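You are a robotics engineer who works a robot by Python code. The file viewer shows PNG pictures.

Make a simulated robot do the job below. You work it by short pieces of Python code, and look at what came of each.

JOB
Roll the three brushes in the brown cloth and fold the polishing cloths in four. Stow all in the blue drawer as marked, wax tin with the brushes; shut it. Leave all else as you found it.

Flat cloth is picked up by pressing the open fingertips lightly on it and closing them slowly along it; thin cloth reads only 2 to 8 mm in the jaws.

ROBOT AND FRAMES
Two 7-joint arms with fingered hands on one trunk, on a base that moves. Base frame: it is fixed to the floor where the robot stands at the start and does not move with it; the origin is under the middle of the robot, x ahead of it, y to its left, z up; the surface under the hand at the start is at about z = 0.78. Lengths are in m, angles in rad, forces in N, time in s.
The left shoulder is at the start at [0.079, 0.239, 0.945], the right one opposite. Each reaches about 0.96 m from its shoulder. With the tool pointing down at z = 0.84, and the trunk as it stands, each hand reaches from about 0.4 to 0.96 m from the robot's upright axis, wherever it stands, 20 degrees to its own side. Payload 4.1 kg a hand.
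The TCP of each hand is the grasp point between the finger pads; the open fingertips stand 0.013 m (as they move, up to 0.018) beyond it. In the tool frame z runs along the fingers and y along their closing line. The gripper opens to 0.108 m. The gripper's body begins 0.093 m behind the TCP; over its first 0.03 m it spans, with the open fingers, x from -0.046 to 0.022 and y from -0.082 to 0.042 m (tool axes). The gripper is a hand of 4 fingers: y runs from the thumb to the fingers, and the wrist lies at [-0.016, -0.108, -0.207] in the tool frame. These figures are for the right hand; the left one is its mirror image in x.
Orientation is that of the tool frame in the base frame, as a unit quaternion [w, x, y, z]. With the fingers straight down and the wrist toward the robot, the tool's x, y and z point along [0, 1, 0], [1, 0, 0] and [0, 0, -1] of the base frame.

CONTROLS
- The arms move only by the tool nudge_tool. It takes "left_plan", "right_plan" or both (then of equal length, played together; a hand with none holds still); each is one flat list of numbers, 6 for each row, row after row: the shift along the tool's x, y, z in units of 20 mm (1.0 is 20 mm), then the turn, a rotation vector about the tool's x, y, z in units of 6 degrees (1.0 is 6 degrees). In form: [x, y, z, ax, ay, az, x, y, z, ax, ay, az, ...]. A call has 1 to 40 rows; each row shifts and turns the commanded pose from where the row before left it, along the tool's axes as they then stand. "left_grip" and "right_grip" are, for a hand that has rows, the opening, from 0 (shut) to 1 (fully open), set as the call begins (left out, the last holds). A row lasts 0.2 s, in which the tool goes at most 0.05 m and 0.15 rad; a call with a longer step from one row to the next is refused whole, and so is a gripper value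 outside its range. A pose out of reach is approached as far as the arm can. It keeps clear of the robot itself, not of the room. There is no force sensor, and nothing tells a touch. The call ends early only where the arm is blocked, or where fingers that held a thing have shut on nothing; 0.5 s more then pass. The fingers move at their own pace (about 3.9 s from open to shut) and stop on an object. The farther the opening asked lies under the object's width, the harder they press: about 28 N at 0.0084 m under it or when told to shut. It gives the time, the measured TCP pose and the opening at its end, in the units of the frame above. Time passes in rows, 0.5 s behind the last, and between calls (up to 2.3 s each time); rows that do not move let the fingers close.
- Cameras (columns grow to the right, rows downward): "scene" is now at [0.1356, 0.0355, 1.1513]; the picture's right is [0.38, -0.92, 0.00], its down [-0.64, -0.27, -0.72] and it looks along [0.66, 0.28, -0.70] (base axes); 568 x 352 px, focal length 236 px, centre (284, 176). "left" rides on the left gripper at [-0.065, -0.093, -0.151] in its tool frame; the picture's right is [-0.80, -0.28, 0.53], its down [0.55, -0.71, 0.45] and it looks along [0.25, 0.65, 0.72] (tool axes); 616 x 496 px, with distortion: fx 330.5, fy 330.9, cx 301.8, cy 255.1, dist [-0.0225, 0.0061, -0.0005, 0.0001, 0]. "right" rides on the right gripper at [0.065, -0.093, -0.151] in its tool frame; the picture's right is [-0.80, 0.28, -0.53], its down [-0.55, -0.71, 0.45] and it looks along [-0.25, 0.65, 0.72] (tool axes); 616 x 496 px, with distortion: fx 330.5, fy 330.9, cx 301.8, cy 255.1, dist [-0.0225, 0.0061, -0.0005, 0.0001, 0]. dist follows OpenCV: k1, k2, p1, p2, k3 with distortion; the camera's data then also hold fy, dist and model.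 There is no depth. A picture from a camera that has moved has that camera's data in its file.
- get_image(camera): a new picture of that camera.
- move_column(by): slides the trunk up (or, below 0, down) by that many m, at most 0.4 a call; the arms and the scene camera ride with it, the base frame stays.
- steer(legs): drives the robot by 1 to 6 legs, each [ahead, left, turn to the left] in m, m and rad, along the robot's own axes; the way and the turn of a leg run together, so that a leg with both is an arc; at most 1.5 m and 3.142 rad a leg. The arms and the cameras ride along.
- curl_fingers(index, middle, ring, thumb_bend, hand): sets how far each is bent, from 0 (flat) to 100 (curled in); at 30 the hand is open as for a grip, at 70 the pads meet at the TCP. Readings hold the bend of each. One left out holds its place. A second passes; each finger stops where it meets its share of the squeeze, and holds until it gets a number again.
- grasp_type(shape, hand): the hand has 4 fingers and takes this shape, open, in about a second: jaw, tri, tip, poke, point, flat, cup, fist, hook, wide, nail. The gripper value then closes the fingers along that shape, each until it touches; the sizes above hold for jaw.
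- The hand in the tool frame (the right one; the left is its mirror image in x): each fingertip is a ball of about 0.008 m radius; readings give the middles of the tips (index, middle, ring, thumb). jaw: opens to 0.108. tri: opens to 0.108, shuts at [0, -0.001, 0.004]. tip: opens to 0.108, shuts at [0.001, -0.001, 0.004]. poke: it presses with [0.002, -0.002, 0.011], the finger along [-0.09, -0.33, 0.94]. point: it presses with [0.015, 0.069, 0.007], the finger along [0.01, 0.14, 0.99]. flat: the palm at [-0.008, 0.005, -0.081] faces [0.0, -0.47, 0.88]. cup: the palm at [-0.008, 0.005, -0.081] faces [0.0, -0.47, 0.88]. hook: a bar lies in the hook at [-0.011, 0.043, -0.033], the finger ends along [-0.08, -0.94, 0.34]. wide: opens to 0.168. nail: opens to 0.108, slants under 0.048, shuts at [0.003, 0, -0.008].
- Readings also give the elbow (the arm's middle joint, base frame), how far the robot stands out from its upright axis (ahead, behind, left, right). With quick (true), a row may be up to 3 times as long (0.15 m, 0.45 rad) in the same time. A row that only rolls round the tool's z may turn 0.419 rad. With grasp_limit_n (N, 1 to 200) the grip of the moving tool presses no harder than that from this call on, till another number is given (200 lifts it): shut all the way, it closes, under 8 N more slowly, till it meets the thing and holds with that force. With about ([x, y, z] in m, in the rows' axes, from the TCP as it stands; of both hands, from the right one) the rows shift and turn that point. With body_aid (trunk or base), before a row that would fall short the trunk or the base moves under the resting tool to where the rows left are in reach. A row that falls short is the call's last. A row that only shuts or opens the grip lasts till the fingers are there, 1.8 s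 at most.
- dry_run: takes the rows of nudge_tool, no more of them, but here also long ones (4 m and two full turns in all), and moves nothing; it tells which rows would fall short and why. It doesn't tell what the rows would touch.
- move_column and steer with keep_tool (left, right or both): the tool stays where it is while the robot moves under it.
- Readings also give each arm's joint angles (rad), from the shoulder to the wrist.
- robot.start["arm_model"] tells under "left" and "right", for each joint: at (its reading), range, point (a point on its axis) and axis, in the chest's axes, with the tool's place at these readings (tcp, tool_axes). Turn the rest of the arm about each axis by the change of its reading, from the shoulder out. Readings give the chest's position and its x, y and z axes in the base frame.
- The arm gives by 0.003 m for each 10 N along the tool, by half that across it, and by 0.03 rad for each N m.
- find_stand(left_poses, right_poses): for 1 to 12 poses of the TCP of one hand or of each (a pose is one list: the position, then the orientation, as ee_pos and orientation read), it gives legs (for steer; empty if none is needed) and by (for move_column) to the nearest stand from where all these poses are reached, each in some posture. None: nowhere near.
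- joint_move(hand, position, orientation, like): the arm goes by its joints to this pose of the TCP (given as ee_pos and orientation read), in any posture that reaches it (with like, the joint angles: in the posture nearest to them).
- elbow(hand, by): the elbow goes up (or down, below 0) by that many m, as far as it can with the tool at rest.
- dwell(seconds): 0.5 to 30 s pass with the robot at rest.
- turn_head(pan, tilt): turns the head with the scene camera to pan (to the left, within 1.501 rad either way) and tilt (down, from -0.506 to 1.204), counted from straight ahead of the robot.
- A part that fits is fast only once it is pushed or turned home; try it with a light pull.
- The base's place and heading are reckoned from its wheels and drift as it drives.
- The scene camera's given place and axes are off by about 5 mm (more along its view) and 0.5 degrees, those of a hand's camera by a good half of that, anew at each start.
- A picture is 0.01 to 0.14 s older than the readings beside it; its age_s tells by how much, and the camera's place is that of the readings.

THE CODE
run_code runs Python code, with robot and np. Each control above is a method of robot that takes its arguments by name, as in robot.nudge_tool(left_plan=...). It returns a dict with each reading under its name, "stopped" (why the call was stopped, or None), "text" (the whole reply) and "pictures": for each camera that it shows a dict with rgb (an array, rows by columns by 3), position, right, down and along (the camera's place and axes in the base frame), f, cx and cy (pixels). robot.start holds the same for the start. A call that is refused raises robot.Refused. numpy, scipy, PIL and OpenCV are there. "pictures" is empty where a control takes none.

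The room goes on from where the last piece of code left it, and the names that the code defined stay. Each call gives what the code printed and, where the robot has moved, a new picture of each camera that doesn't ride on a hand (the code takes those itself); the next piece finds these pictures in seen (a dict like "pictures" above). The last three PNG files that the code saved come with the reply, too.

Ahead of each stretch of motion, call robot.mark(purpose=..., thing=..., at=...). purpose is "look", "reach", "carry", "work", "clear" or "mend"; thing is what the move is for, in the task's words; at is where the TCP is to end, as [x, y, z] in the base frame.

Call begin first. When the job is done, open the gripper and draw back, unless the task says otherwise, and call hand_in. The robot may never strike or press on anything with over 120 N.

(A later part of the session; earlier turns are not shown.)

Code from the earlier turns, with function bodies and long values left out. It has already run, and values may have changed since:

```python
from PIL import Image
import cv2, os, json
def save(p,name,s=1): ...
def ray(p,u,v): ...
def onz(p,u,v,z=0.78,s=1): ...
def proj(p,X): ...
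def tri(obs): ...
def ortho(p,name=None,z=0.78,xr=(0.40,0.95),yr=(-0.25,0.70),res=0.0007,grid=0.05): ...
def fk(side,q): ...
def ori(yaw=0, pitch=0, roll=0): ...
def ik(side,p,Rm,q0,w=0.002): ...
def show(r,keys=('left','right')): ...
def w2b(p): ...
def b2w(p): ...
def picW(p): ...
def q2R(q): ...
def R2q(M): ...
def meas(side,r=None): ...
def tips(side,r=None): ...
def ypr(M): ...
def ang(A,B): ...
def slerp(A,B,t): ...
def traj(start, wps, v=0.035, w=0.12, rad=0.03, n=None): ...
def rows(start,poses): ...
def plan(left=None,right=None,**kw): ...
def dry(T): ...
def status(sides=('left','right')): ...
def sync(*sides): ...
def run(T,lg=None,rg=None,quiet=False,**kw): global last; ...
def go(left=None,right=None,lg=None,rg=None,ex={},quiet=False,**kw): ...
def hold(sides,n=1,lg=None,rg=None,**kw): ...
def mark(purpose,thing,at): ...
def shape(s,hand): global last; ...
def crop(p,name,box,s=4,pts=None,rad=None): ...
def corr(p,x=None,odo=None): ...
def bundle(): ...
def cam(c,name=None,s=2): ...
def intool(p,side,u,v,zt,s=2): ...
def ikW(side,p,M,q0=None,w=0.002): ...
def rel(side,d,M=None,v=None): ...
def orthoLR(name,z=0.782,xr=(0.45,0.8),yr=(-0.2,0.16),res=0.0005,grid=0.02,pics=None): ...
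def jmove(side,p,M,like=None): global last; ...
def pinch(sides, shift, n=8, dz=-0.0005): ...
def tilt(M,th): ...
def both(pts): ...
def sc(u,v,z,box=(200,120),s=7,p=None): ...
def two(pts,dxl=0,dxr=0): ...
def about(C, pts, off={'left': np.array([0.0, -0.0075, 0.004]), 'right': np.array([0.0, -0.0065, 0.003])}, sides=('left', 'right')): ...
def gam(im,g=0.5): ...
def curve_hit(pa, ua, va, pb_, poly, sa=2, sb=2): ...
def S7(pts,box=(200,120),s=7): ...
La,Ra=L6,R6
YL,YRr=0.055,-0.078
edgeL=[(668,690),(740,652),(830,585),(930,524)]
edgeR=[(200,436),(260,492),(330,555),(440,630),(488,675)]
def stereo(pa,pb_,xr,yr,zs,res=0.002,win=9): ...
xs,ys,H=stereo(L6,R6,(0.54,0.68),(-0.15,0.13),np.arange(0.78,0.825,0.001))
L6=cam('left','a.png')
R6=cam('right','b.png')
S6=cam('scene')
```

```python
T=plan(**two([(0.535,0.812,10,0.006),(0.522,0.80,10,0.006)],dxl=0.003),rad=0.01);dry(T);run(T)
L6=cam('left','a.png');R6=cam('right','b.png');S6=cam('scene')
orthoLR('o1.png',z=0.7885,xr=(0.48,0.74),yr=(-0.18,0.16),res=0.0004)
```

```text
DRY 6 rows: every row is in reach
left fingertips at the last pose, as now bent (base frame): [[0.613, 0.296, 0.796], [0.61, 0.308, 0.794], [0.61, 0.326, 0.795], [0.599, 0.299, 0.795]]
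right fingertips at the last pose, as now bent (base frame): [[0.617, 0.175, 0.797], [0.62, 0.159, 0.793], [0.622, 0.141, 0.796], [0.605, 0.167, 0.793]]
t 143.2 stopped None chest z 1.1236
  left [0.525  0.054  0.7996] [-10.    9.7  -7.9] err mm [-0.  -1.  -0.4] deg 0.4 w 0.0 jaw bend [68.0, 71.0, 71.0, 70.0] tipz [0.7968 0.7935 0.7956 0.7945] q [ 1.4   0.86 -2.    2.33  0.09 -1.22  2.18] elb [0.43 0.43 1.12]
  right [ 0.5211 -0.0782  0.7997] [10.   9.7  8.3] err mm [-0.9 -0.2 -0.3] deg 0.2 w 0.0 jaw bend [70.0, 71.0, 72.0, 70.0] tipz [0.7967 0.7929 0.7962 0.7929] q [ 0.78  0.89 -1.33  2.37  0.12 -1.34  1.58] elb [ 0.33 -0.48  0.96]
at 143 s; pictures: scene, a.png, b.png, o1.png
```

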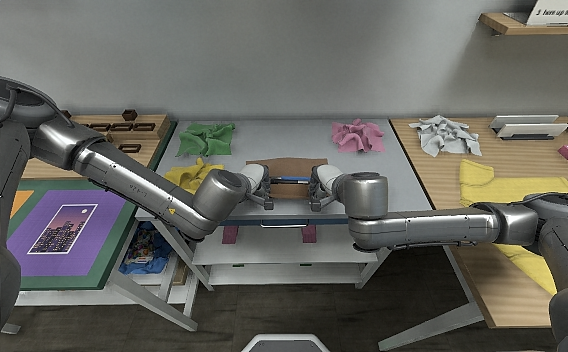

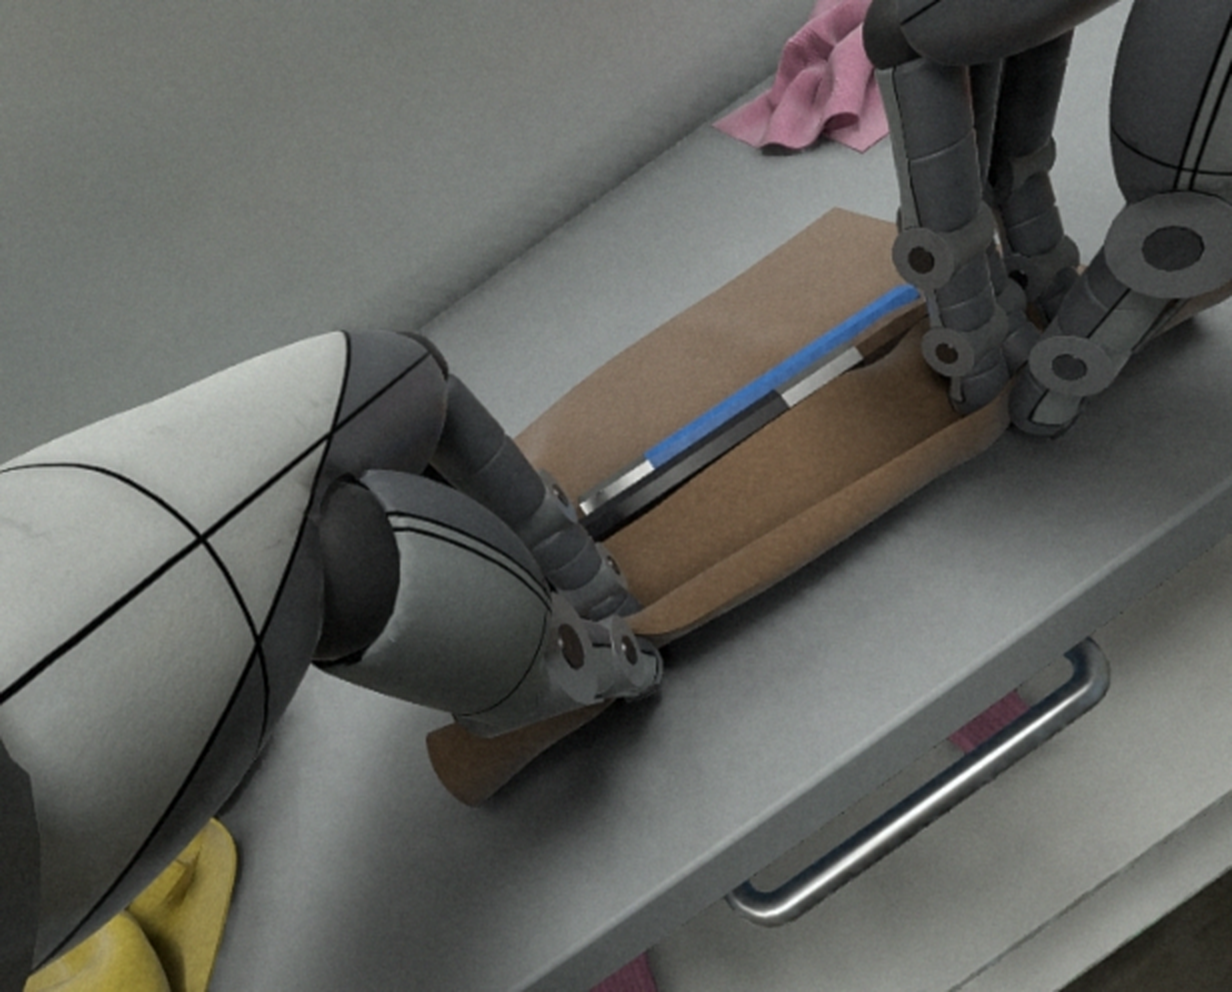

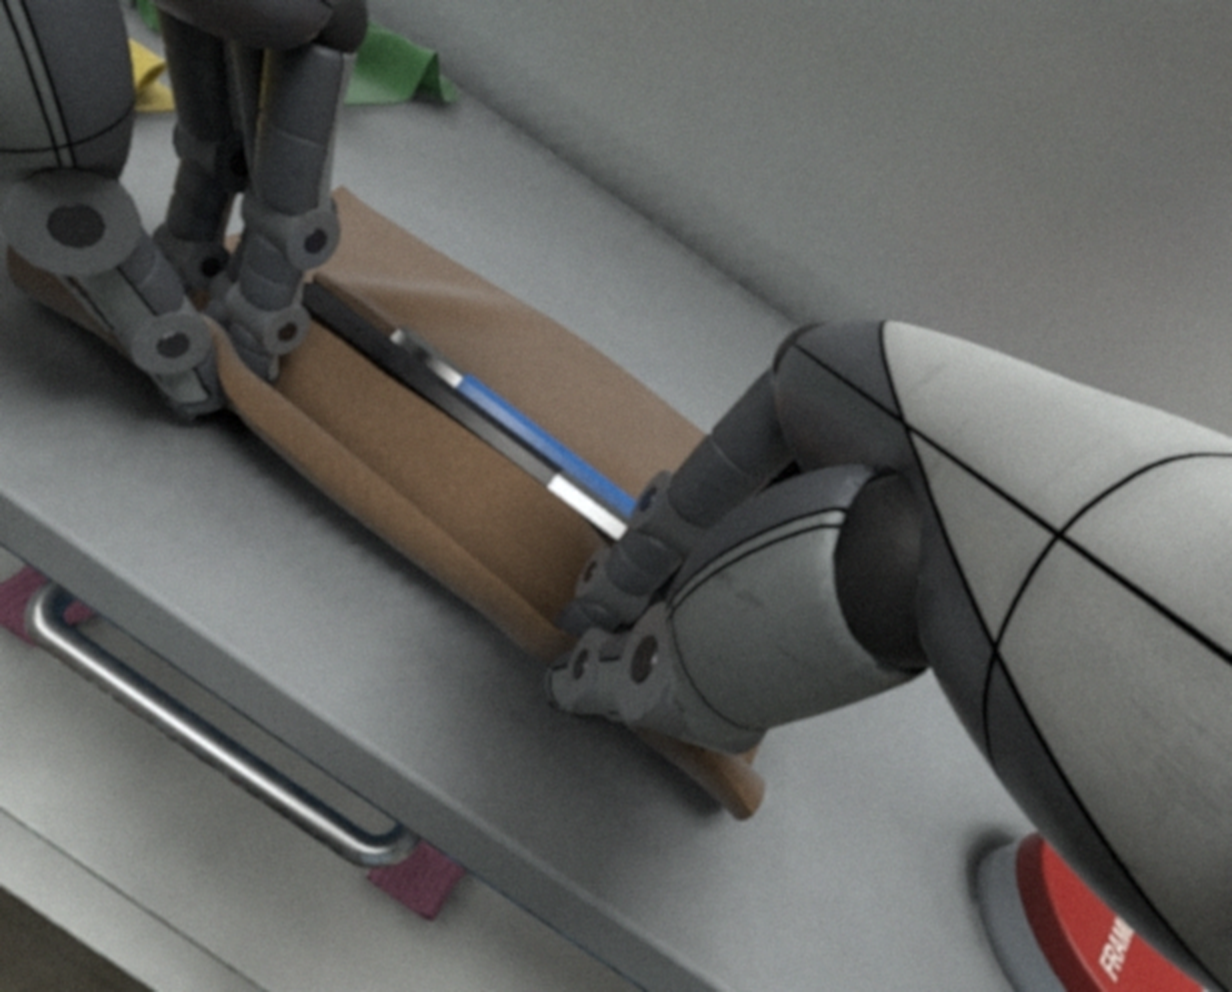

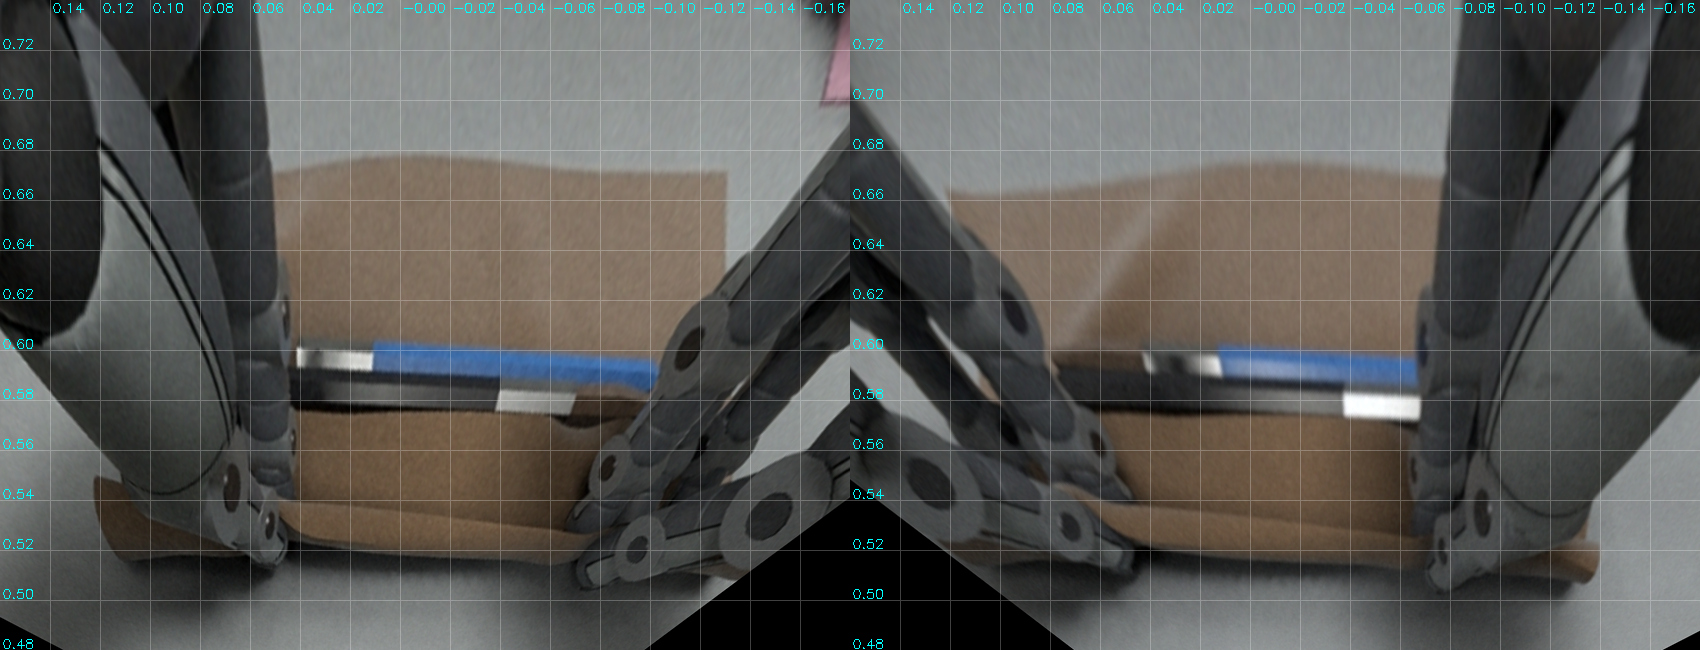

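```python
T=plan(n=7,**two([(0.503,0.80,0,0.006)],dxl=0.003));run(T,lg=0.36,rg=0.36,quiet=True)
T=plan(**two([(0.478,0.803,-10,0.006),(0.485,0.84,-10,0.012)],dxl=0.003),rad=0.008);dry(T);run(T)
L6=cam('left','a.png');R6=cam('right','b.png');S6=cam('scene')
```

```text
DRY 7 rows: every row is in reach
left fingertips at the last pose, as now bent (base frame): [[0.594, 0.285, 0.833], [0.595, 0.303, 0.829], [0.597, 0.321, 0.83], [0.542, 0.301, 0.841]]
right fingertips at the last pose, as now bent (base frame): [[0.599, 0.18, 0.832], [0.604, 0.162, 0.83], [0.609, 0.144, 0.83], [0.55, 0.156, 0.842]]
t 147.0 stopped None chest z 1.1211
  left [0.4874 0.0542 0.8396] [-10.  -10.  -11.6] err mm [-0.6 -0.8 -0.4] deg 0.2 w 0.039 jaw bend [56.0, 56.0, 56.0, 56.0] tipz [0.8324 0.8279 0.8293 0.8408] q [ 1.62  0.94 -1.96  2.42  0.64 -0.98  2.08] elb [0.42 0.43 1.21]
  right [ 0.484  -0.0784  0.8398] [10.1 -9.6 11.8] err mm [-1.  -0.4 -0.2] deg 0.2 w 0.0378 jaw bend [55.0, 56.0, 56.0, 56.0] tipz [0.8323 0.8299 0.8297 0.8412] q [ 0.96  0.95 -1.21  2.46  0.74 -1.4   1.6 ] elb [ 0.36 -0.48  1.02]
at 147 s; pictures: scene, a.png, b.png
```

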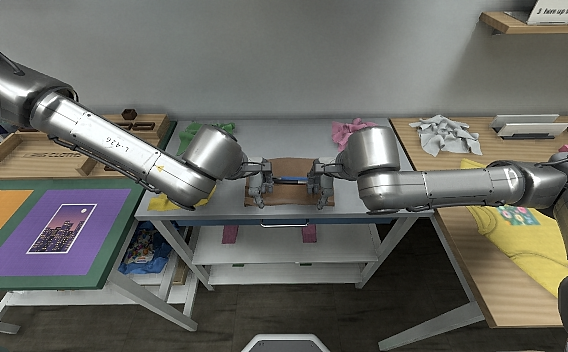

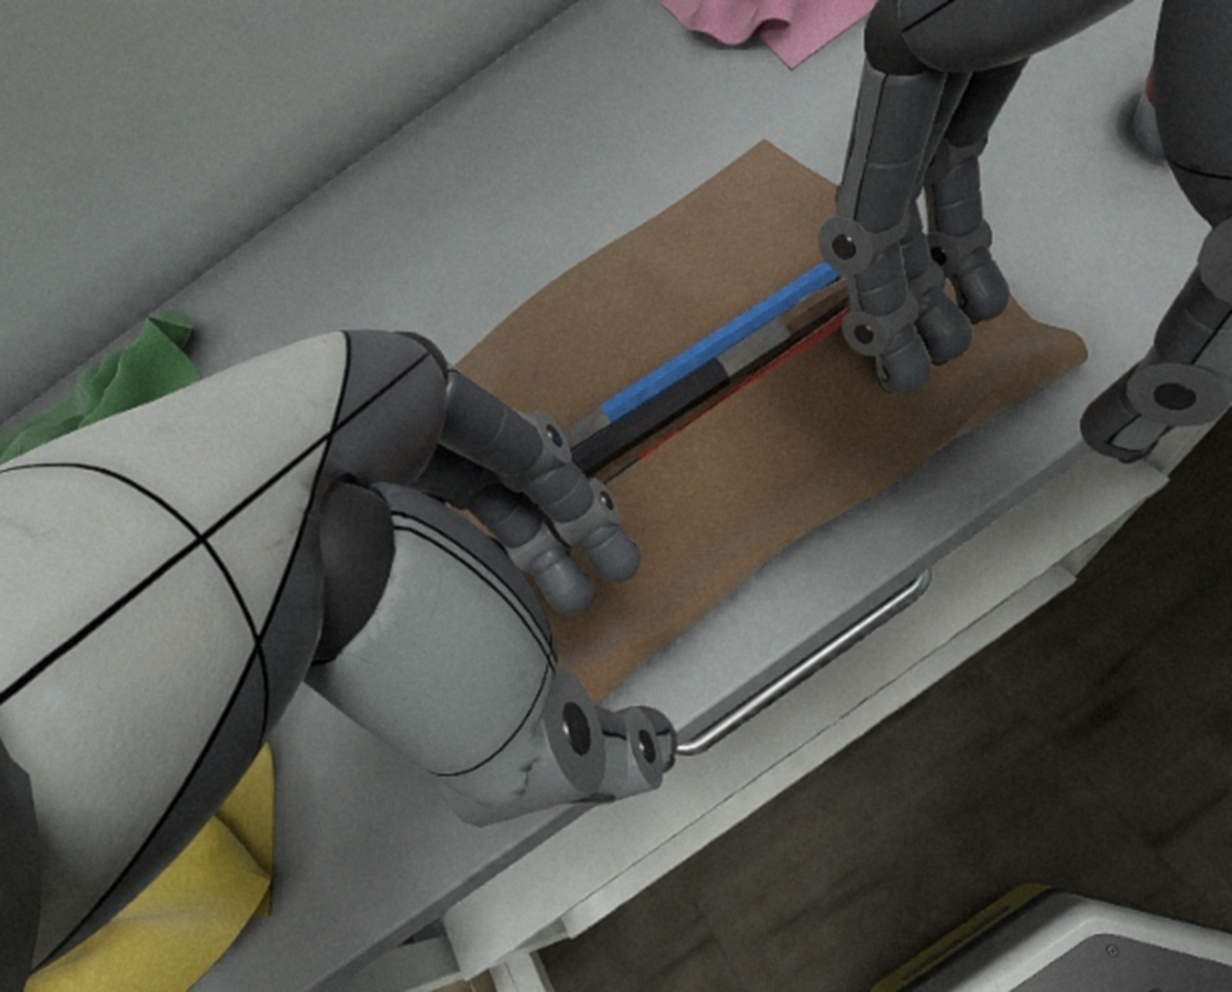

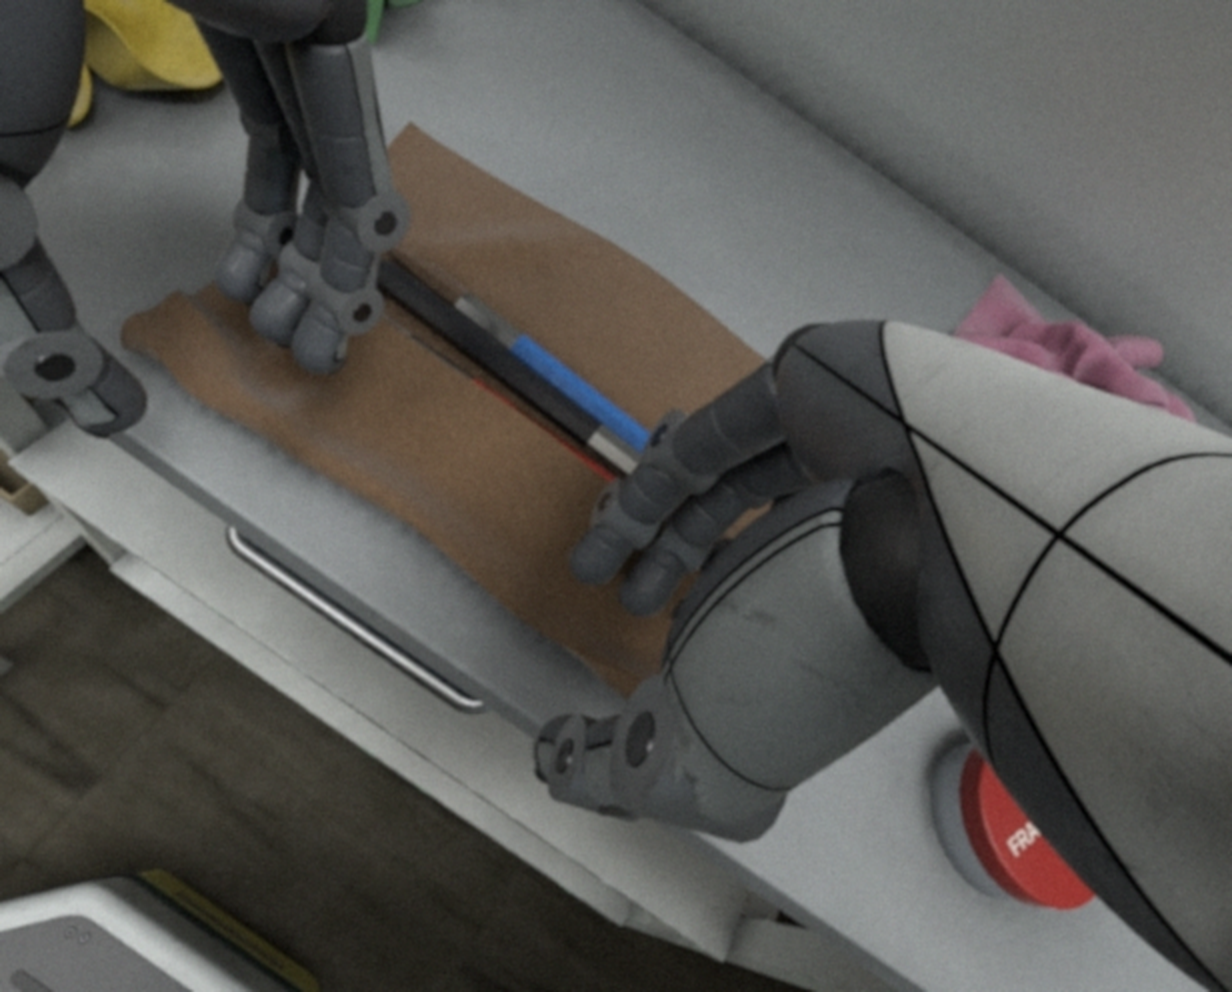

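```python
orthoLR('o1.png',z=0.782,xr=(0.46,0.72),yr=(-0.18,0.16),res=0.0004)
print('FL',onz(R6,411,123,0.782,2),'FR',onz(L6,766,140,0.782,2))
```

```text
FL [0.67155223 0.12915587 0.782     ] FR [ 0.68091776 -0.13768285  0.782     ]
at 147 s; pictures: o1.png
```

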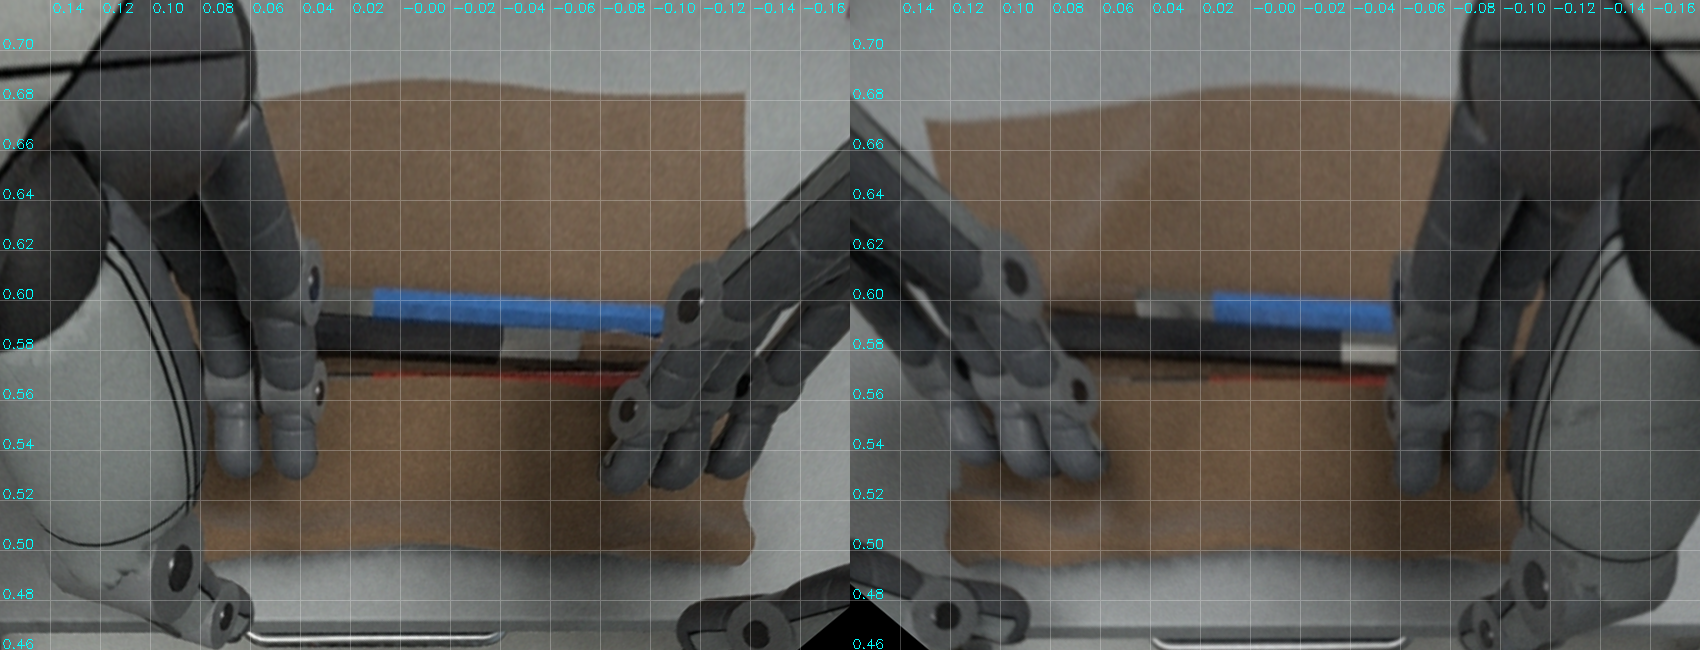

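```python
ML,MR=tilt(ori(-86),18),tilt(ori(89),18)
pl,pr=np.array([0.6645,0.092,0.7908]),np.array([0.6715,-0.101,0.7908])
mark('reach','far edge of the brown cloth',pr)
shape('tip','left');shape('tip','right')
T=plan(left=[([0.58,0.095,0.86],tilt(ori(-55),10),0.03),(pl+[0,0,0.03],ML,0.025),(pl,ML,0.007)],right=[([0.58,-0.105,0.86],tilt(ori(55),10),0.03),(pr+[0,0,0.03],MR,0.025),(pr,MR,0.007)],rad=0.025)
dry(T);run(T,lg=0.385,rg=0.385,grasp_limit_n=200)
print(tips('left')[[0,3]].round(4),tips('right')[[0,3]].round(4))
L6=cam('left','a.png');R6=cam('right','b.png');S6=cam('scene');crop(S6,'c.png',(200,120,380,230),7);
```

```text
left tip 0.1053 [30.0, 91.0, 93.0, 18.0] [[-0.0013, 0.0615, 0.0034], [0.0097, -0.0042, -0.0477], [0.0272, -0.0087, -0.0562], [0.0068, -0.0594, 0.0021]]
right tip 0.1014 [31.0, 91.0, 93.0, 31.0] [[0.0001, 0.0611, 0.0034], [-0.0108, -0.0048, -0.0471], [-0.0268, -0.008, -0.0561], [-0.0071, -0.0617, 0.0026]]
DRY 17 rows: every row is in reach
left fingertips at the last pose, as now bent (base frame): [[0.75, 0.288, 0.786], [0.766, 0.355, 0.836], [0.784, 0.362, 0.839], [0.738, 0.41, 0.788]]
right fingertips at the last pose, as now bent (base frame): [[0.76, 0.218, 0.788], [0.789, 0.155, 0.835], [0.808, 0.151, 0.837], [0.775, 0.096, 0.787]]
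t 154.0 stopped None chest z 1.1227
  left [0.6645 0.0907 0.7934] [-86.1  -1.3 -17.8] err mm [ 0.  -1.3  2.6] deg 0.2 w 0.0419 tip bend [55.0, 93.0, 95.0, 54.0] tipz [0.7894 0.8386 0.8425 0.7903] q [ 1.12  0.61 -0.95  1.25  1.84 -1.35 -0.69] elb [0.44 0.37 1.02]
  right [ 0.6708 -0.1012  0.7938] [88.8 -0.4 18. ] err mm [-0.7 -0.2  3. ] deg 0.2 w 0.0416 tip bend [54.0, 93.0, 95.0, 54.0] tipz [0.7888 0.8384 0.8413 0.7912] q [ 1.2   0.63 -1.09  1.16  2.   -1.32 -0.83] elb [ 0.44 -0.36  1.05]
[[0.6655 0.0624 0.7894]
 [0.6632 0.1199 0.7903]] [[ 0.6694 -0.0735  0.7888]
 [ 0.6714 -0.1306  0.7912]]
at 154 s; pictures: scene, a.png, b.png, c.png
```

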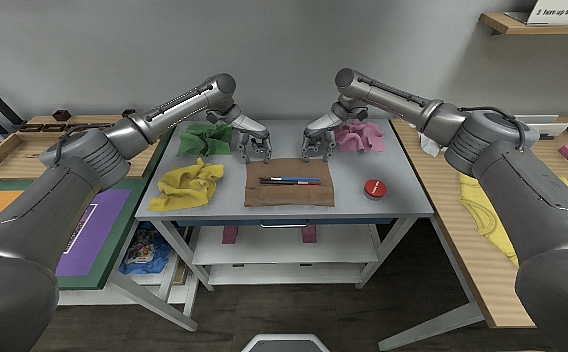

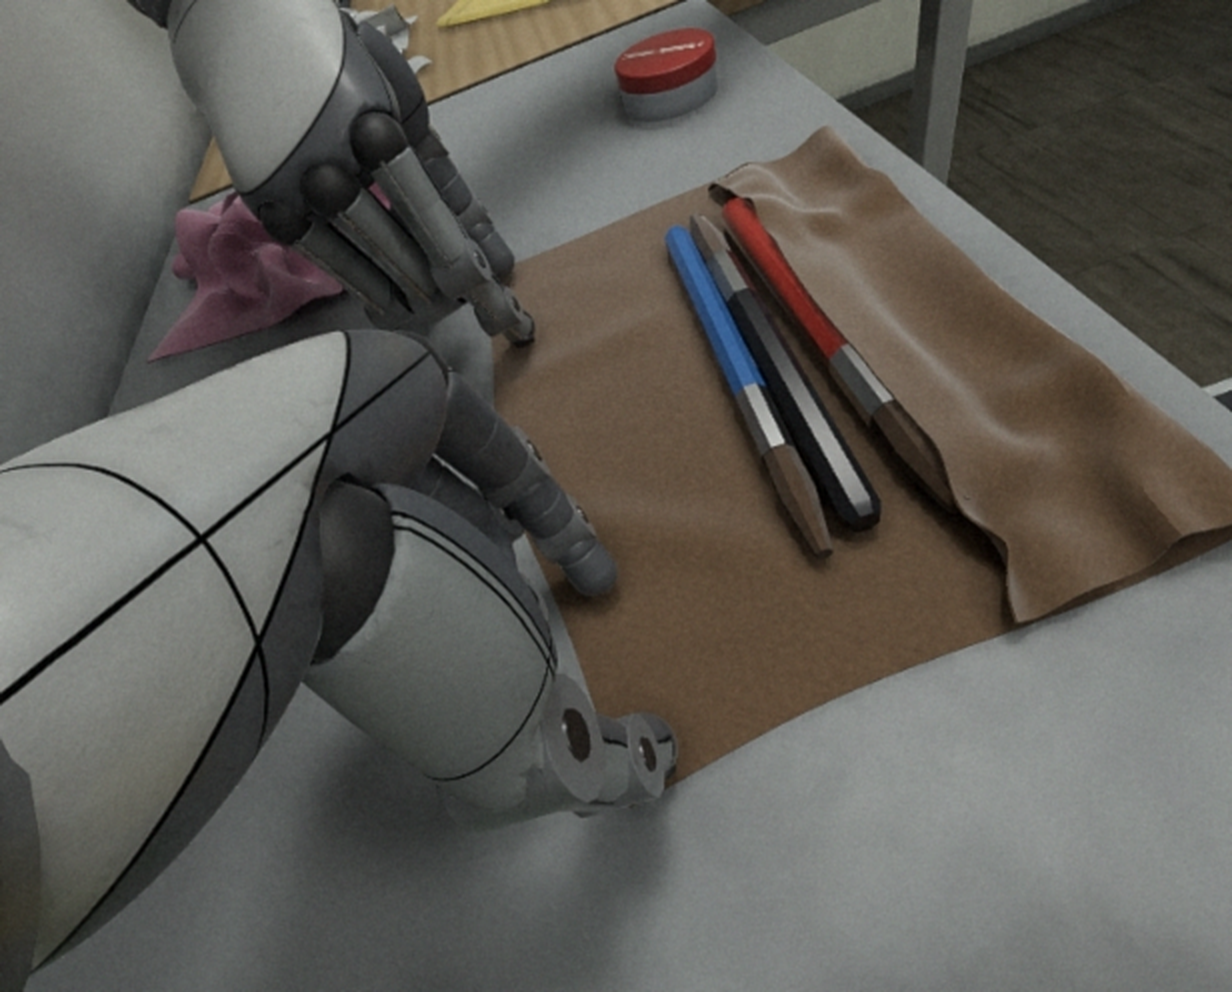

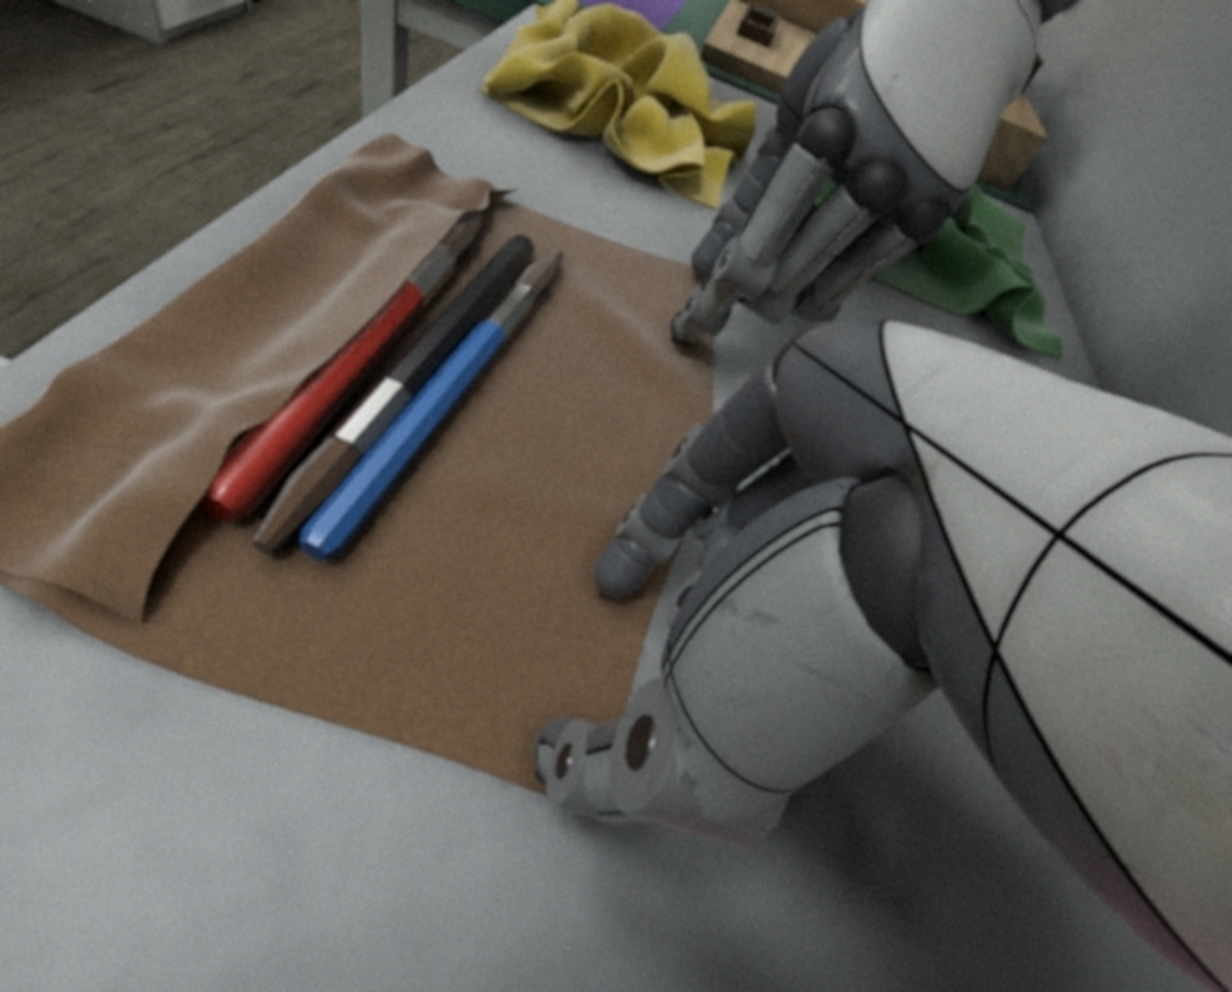

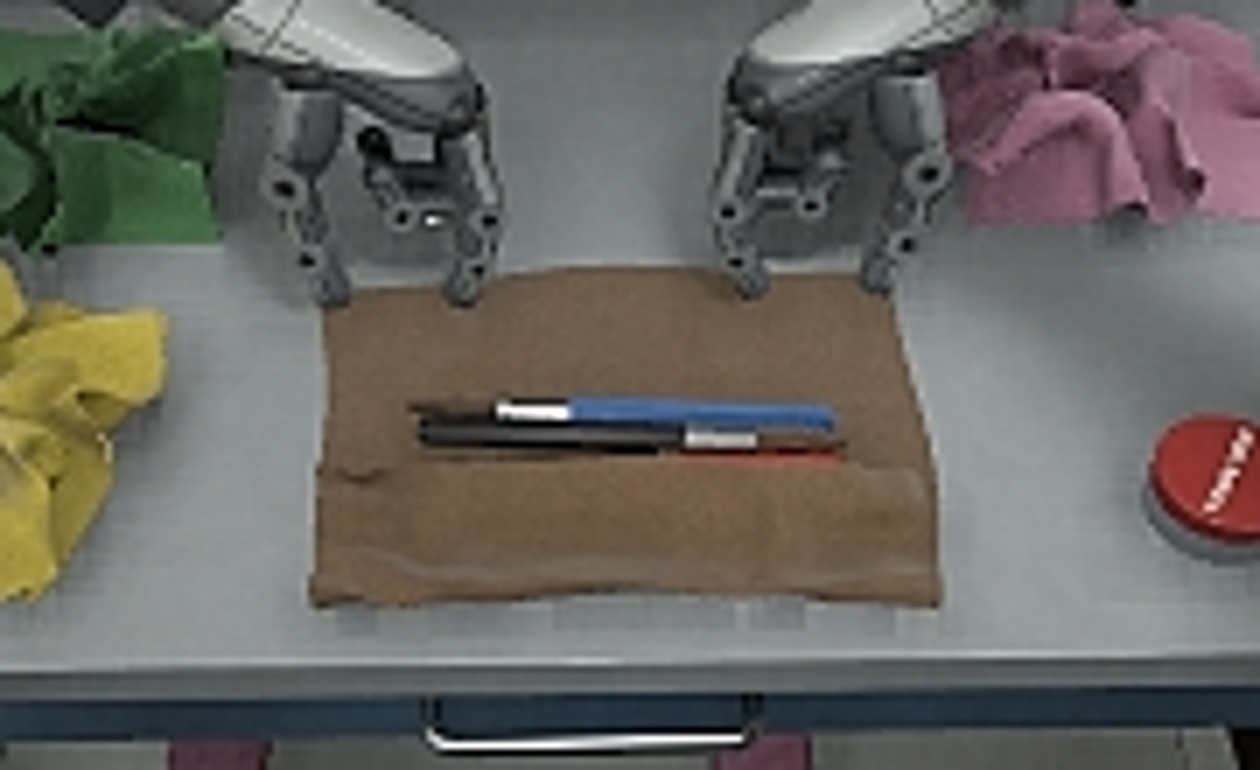

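```python
mark('work','far flap of the brown cloth',[0.68,-0.087,0.85])
pinch(['left','right'],0.014)
yl,yr_=0.077,-0.087
T=plan(**both([(0.685,0.803,18,0.007),(0.72,0.81,15,0.01),(0.70,0.84,0,0.012),(0.66,0.857,-18,0.012)]),w=0.1,rad=0.015);dry(T);run(T)
L6=cam('left','a.png');R6=cam('right','b.png');S6=cam('scene');crop(S6,'c.png',(200,120,380,230),7);
```

```text
t 156.3 stopped None chest z 1.1225
  left [0.6653 0.0759 0.7933] [-86.1  -1.3 -17.8] err mm [-0.1 -2.1  3. ] deg 0.2 w 0.0 tip bend [66.0, 93.0, 95.0, 71.0] tipz [0.7881 0.8385 0.8424 0.7895] q [ 1.12  0.58 -0.96  1.24  1.83 -1.34 -0.68] elb [0.44 0.36 1.02]
  right [ 0.6714 -0.0887  0.7952] [88.9 -0.5 17.9] err mm [-0.3 -1.7  4.9] deg 0.3 w 0.0 tip bend [70.0, 93.0, 95.0, 70.0] tipz [0.7921 0.8399 0.8428 0.7892] q [ 1.21  0.61 -1.09  1.15  1.99 -1.32 -0.82] elb [ 0.45 -0.35  1.05]
DRY 13 rows: every row is in reach
left fingertips at the last pose, as now bent (base frame): [[0.739, 0.325, 0.852], [0.732, 0.337, 0.909], [0.745, 0.342, 0.923], [0.738, 0.341, 0.853]]
right fingertips at the last pose, as now bent (base frame): [[0.751, 0.173, 0.852], [0.745, 0.165, 0.907], [0.76, 0.163, 0.921], [0.755, 0.158, 0.851]]
t 159.7 stopped None chest z 1.122
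  left [0.6589 0.0765 0.8573] [-90.   -0.4  18.2] err mm [-1.1 -0.5  0.3] deg 0.4 w 0.0 tip bend [67.0, 100.0, 100.0, 70.0] tipz [0.8515 0.92   0.9328 0.8528] q [ 1.04  0.84 -1.    1.91  1.31 -0.97 -0.48] elb [0.39 0.45 1.03]
  right [ 0.6595 -0.0877  0.8566] [ 89.9  -0.1 -18.2] err mm [-0.5 -0.7 -0.4] deg 0.2 w 0.0 tip bend [70.0, 100.0, 100.0, 70.0] tipz [0.8521 0.9193 0.9327 0.8518] q [ 1.15  0.94 -1.17  1.92  1.4  -0.82 -0.49] elb [ 0.39 -0.46  1.08]
at 160 s; pictures: scene, a.png, b.png, c.png
```

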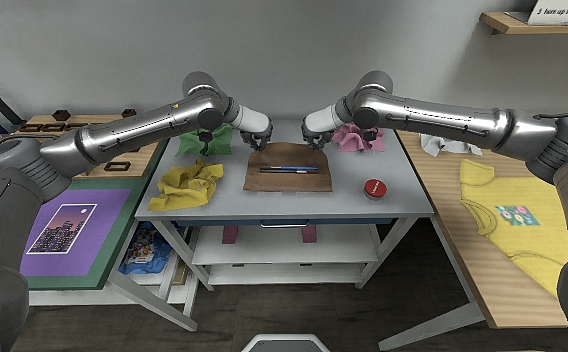

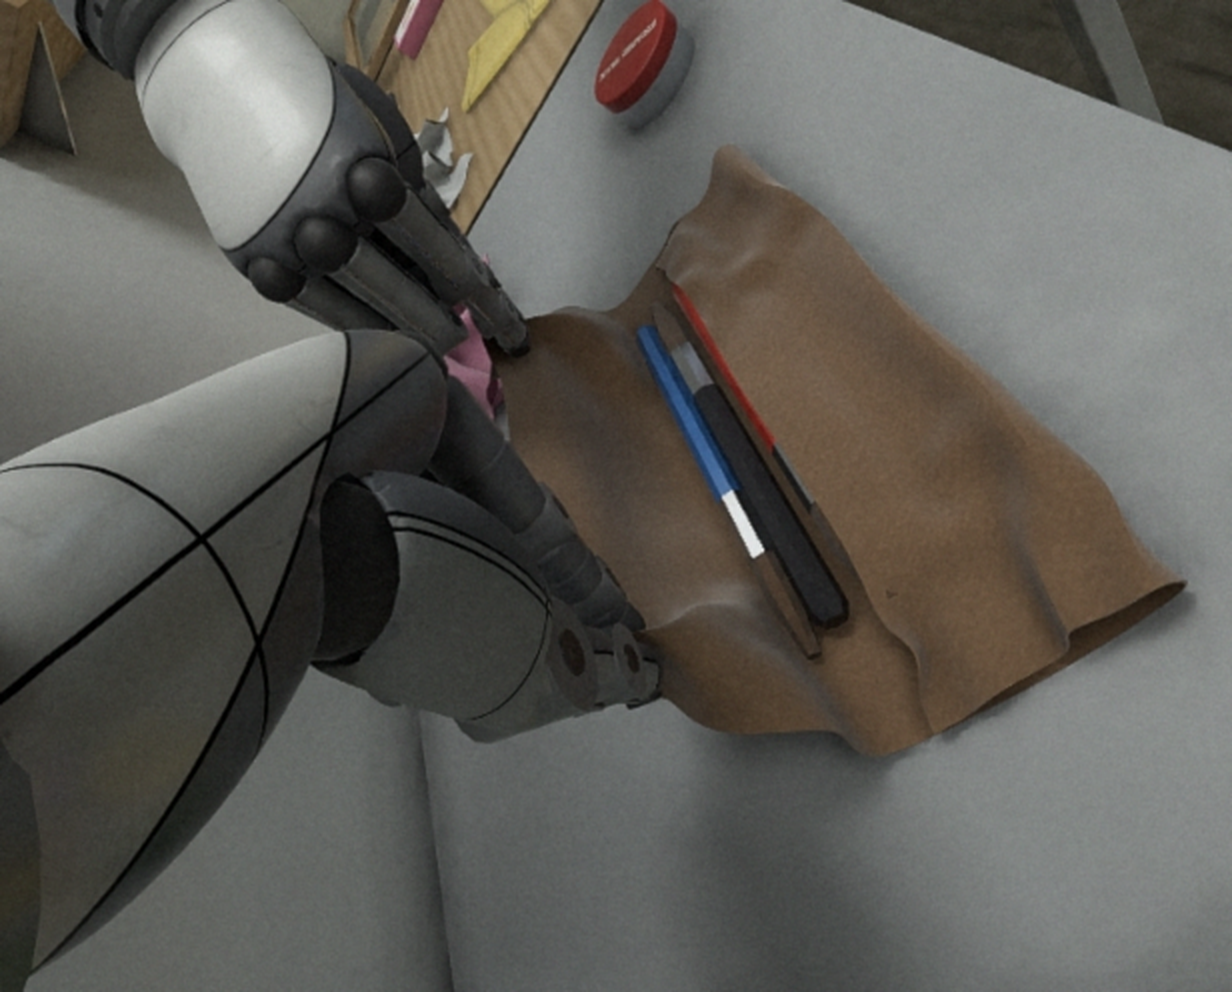

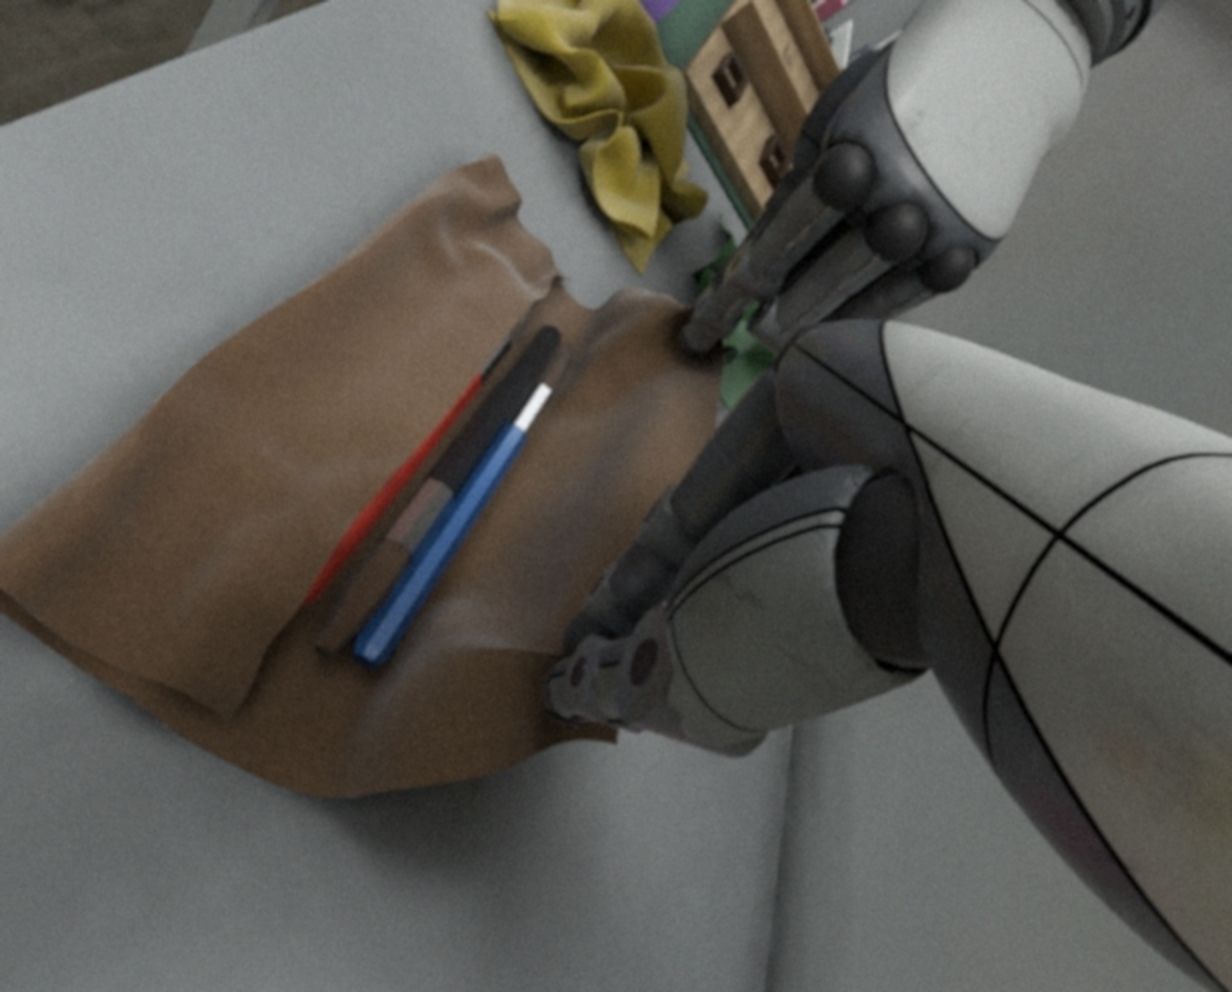

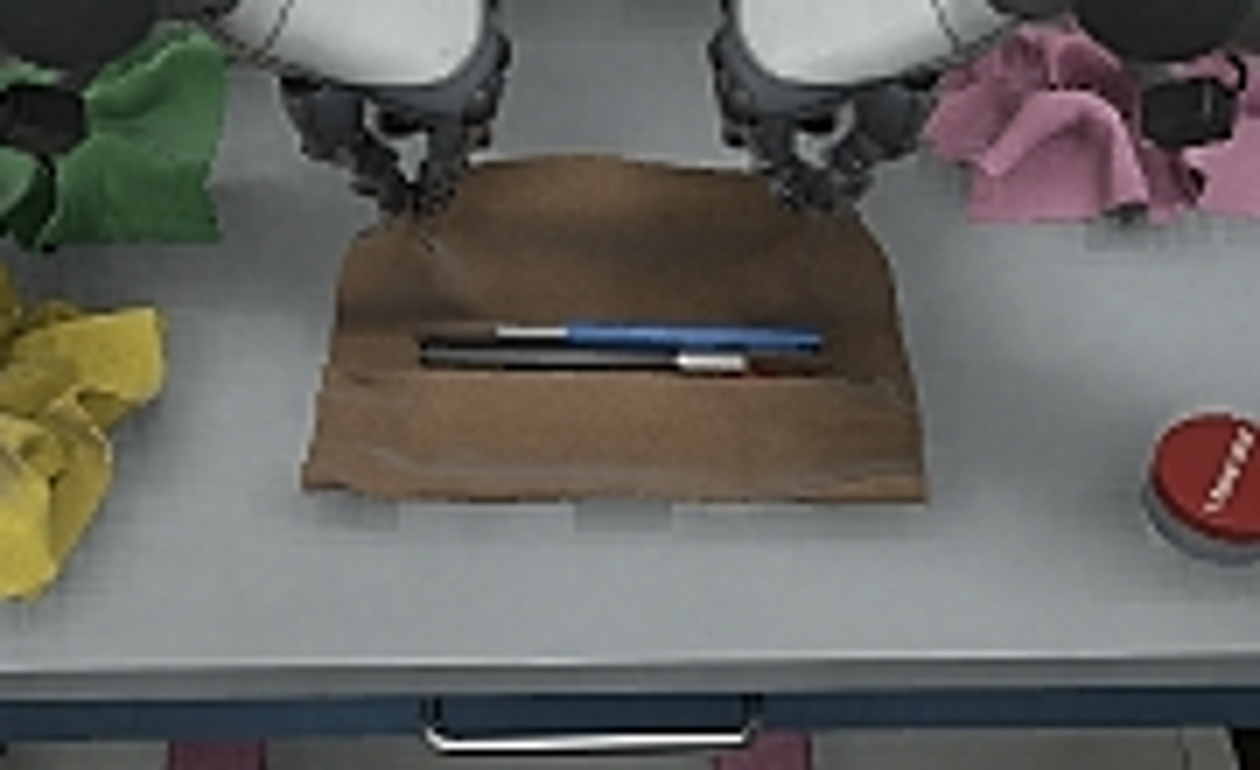

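```python
print('blue',sc(700,335,0.7885),'black',sc(600,358,0.7885),'edge',sc(620,372,0.797),'fold',sc(620,500,0.785))
mark('work','far flap of the brown cloth',[0.60,-0.087,0.808])
T=plan(**both([(0.625,0.843,-36,0.01),(0.603,0.822,-48,0.008),(0.594,0.809,-50,0.006)]),w=0.1,rad=0.012);dry(T);run(T)
L6=cam('left','a.png');R6=cam('right','b.png');S6=cam('scene');crop(S6,'c.png',(200,120,380,230),7);
```

```text
blue [ 0.635  -0.0451  0.7885] black [ 6.216e-01 -1.000e-04  7.885e-01] edge [ 0.6056 -0.0086  0.797 ] fold [ 0.5452 -0.0076  0.785 ]
DRY 11 rows: every row is in reach
left fingertips at the last pose, as now bent (base frame): [[0.675, 0.322, 0.804], [0.631, 0.326, 0.857], [0.635, 0.329, 0.876], [0.674, 0.337, 0.806]]
right fingertips at the last pose, as now bent (base frame): [[0.688, 0.166, 0.805], [0.644, 0.159, 0.856], [0.65, 0.157, 0.875], [0.691, 0.152, 0.806]]
t 162.8 stopped None chest z 1.122
  left [0.5933 0.0765 0.809 ] [-90.1  -0.2  50. ] err mm [-0.7 -0.5  0. ] deg 0.2 w 0.0 tip bend [67.0, 100.0, 100.0, 70.0] tipz [0.8046 0.8571 0.8746 0.8054] q [ 0.57  0.81 -1.02  2.21  0.25 -0.83 -0.34] elb [0.29 0.48 0.9 ]
  right [ 0.593  -0.0878  0.8091] [ 90.1   0.1 -50. ] err mm [-1.  -0.8  0.1] deg 0.1 w 0.0 tip bend [70.0, 100.0, 100.0, 70.0] tipz [0.8059 0.8559 0.8757 0.8059] q [ 0.62  0.91 -1.1   2.21  0.22 -0.74 -0.23] elb [ 0.29 -0.5   0.94]
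at 163 s; pictures: scene, a.png, b.png, c.png
```

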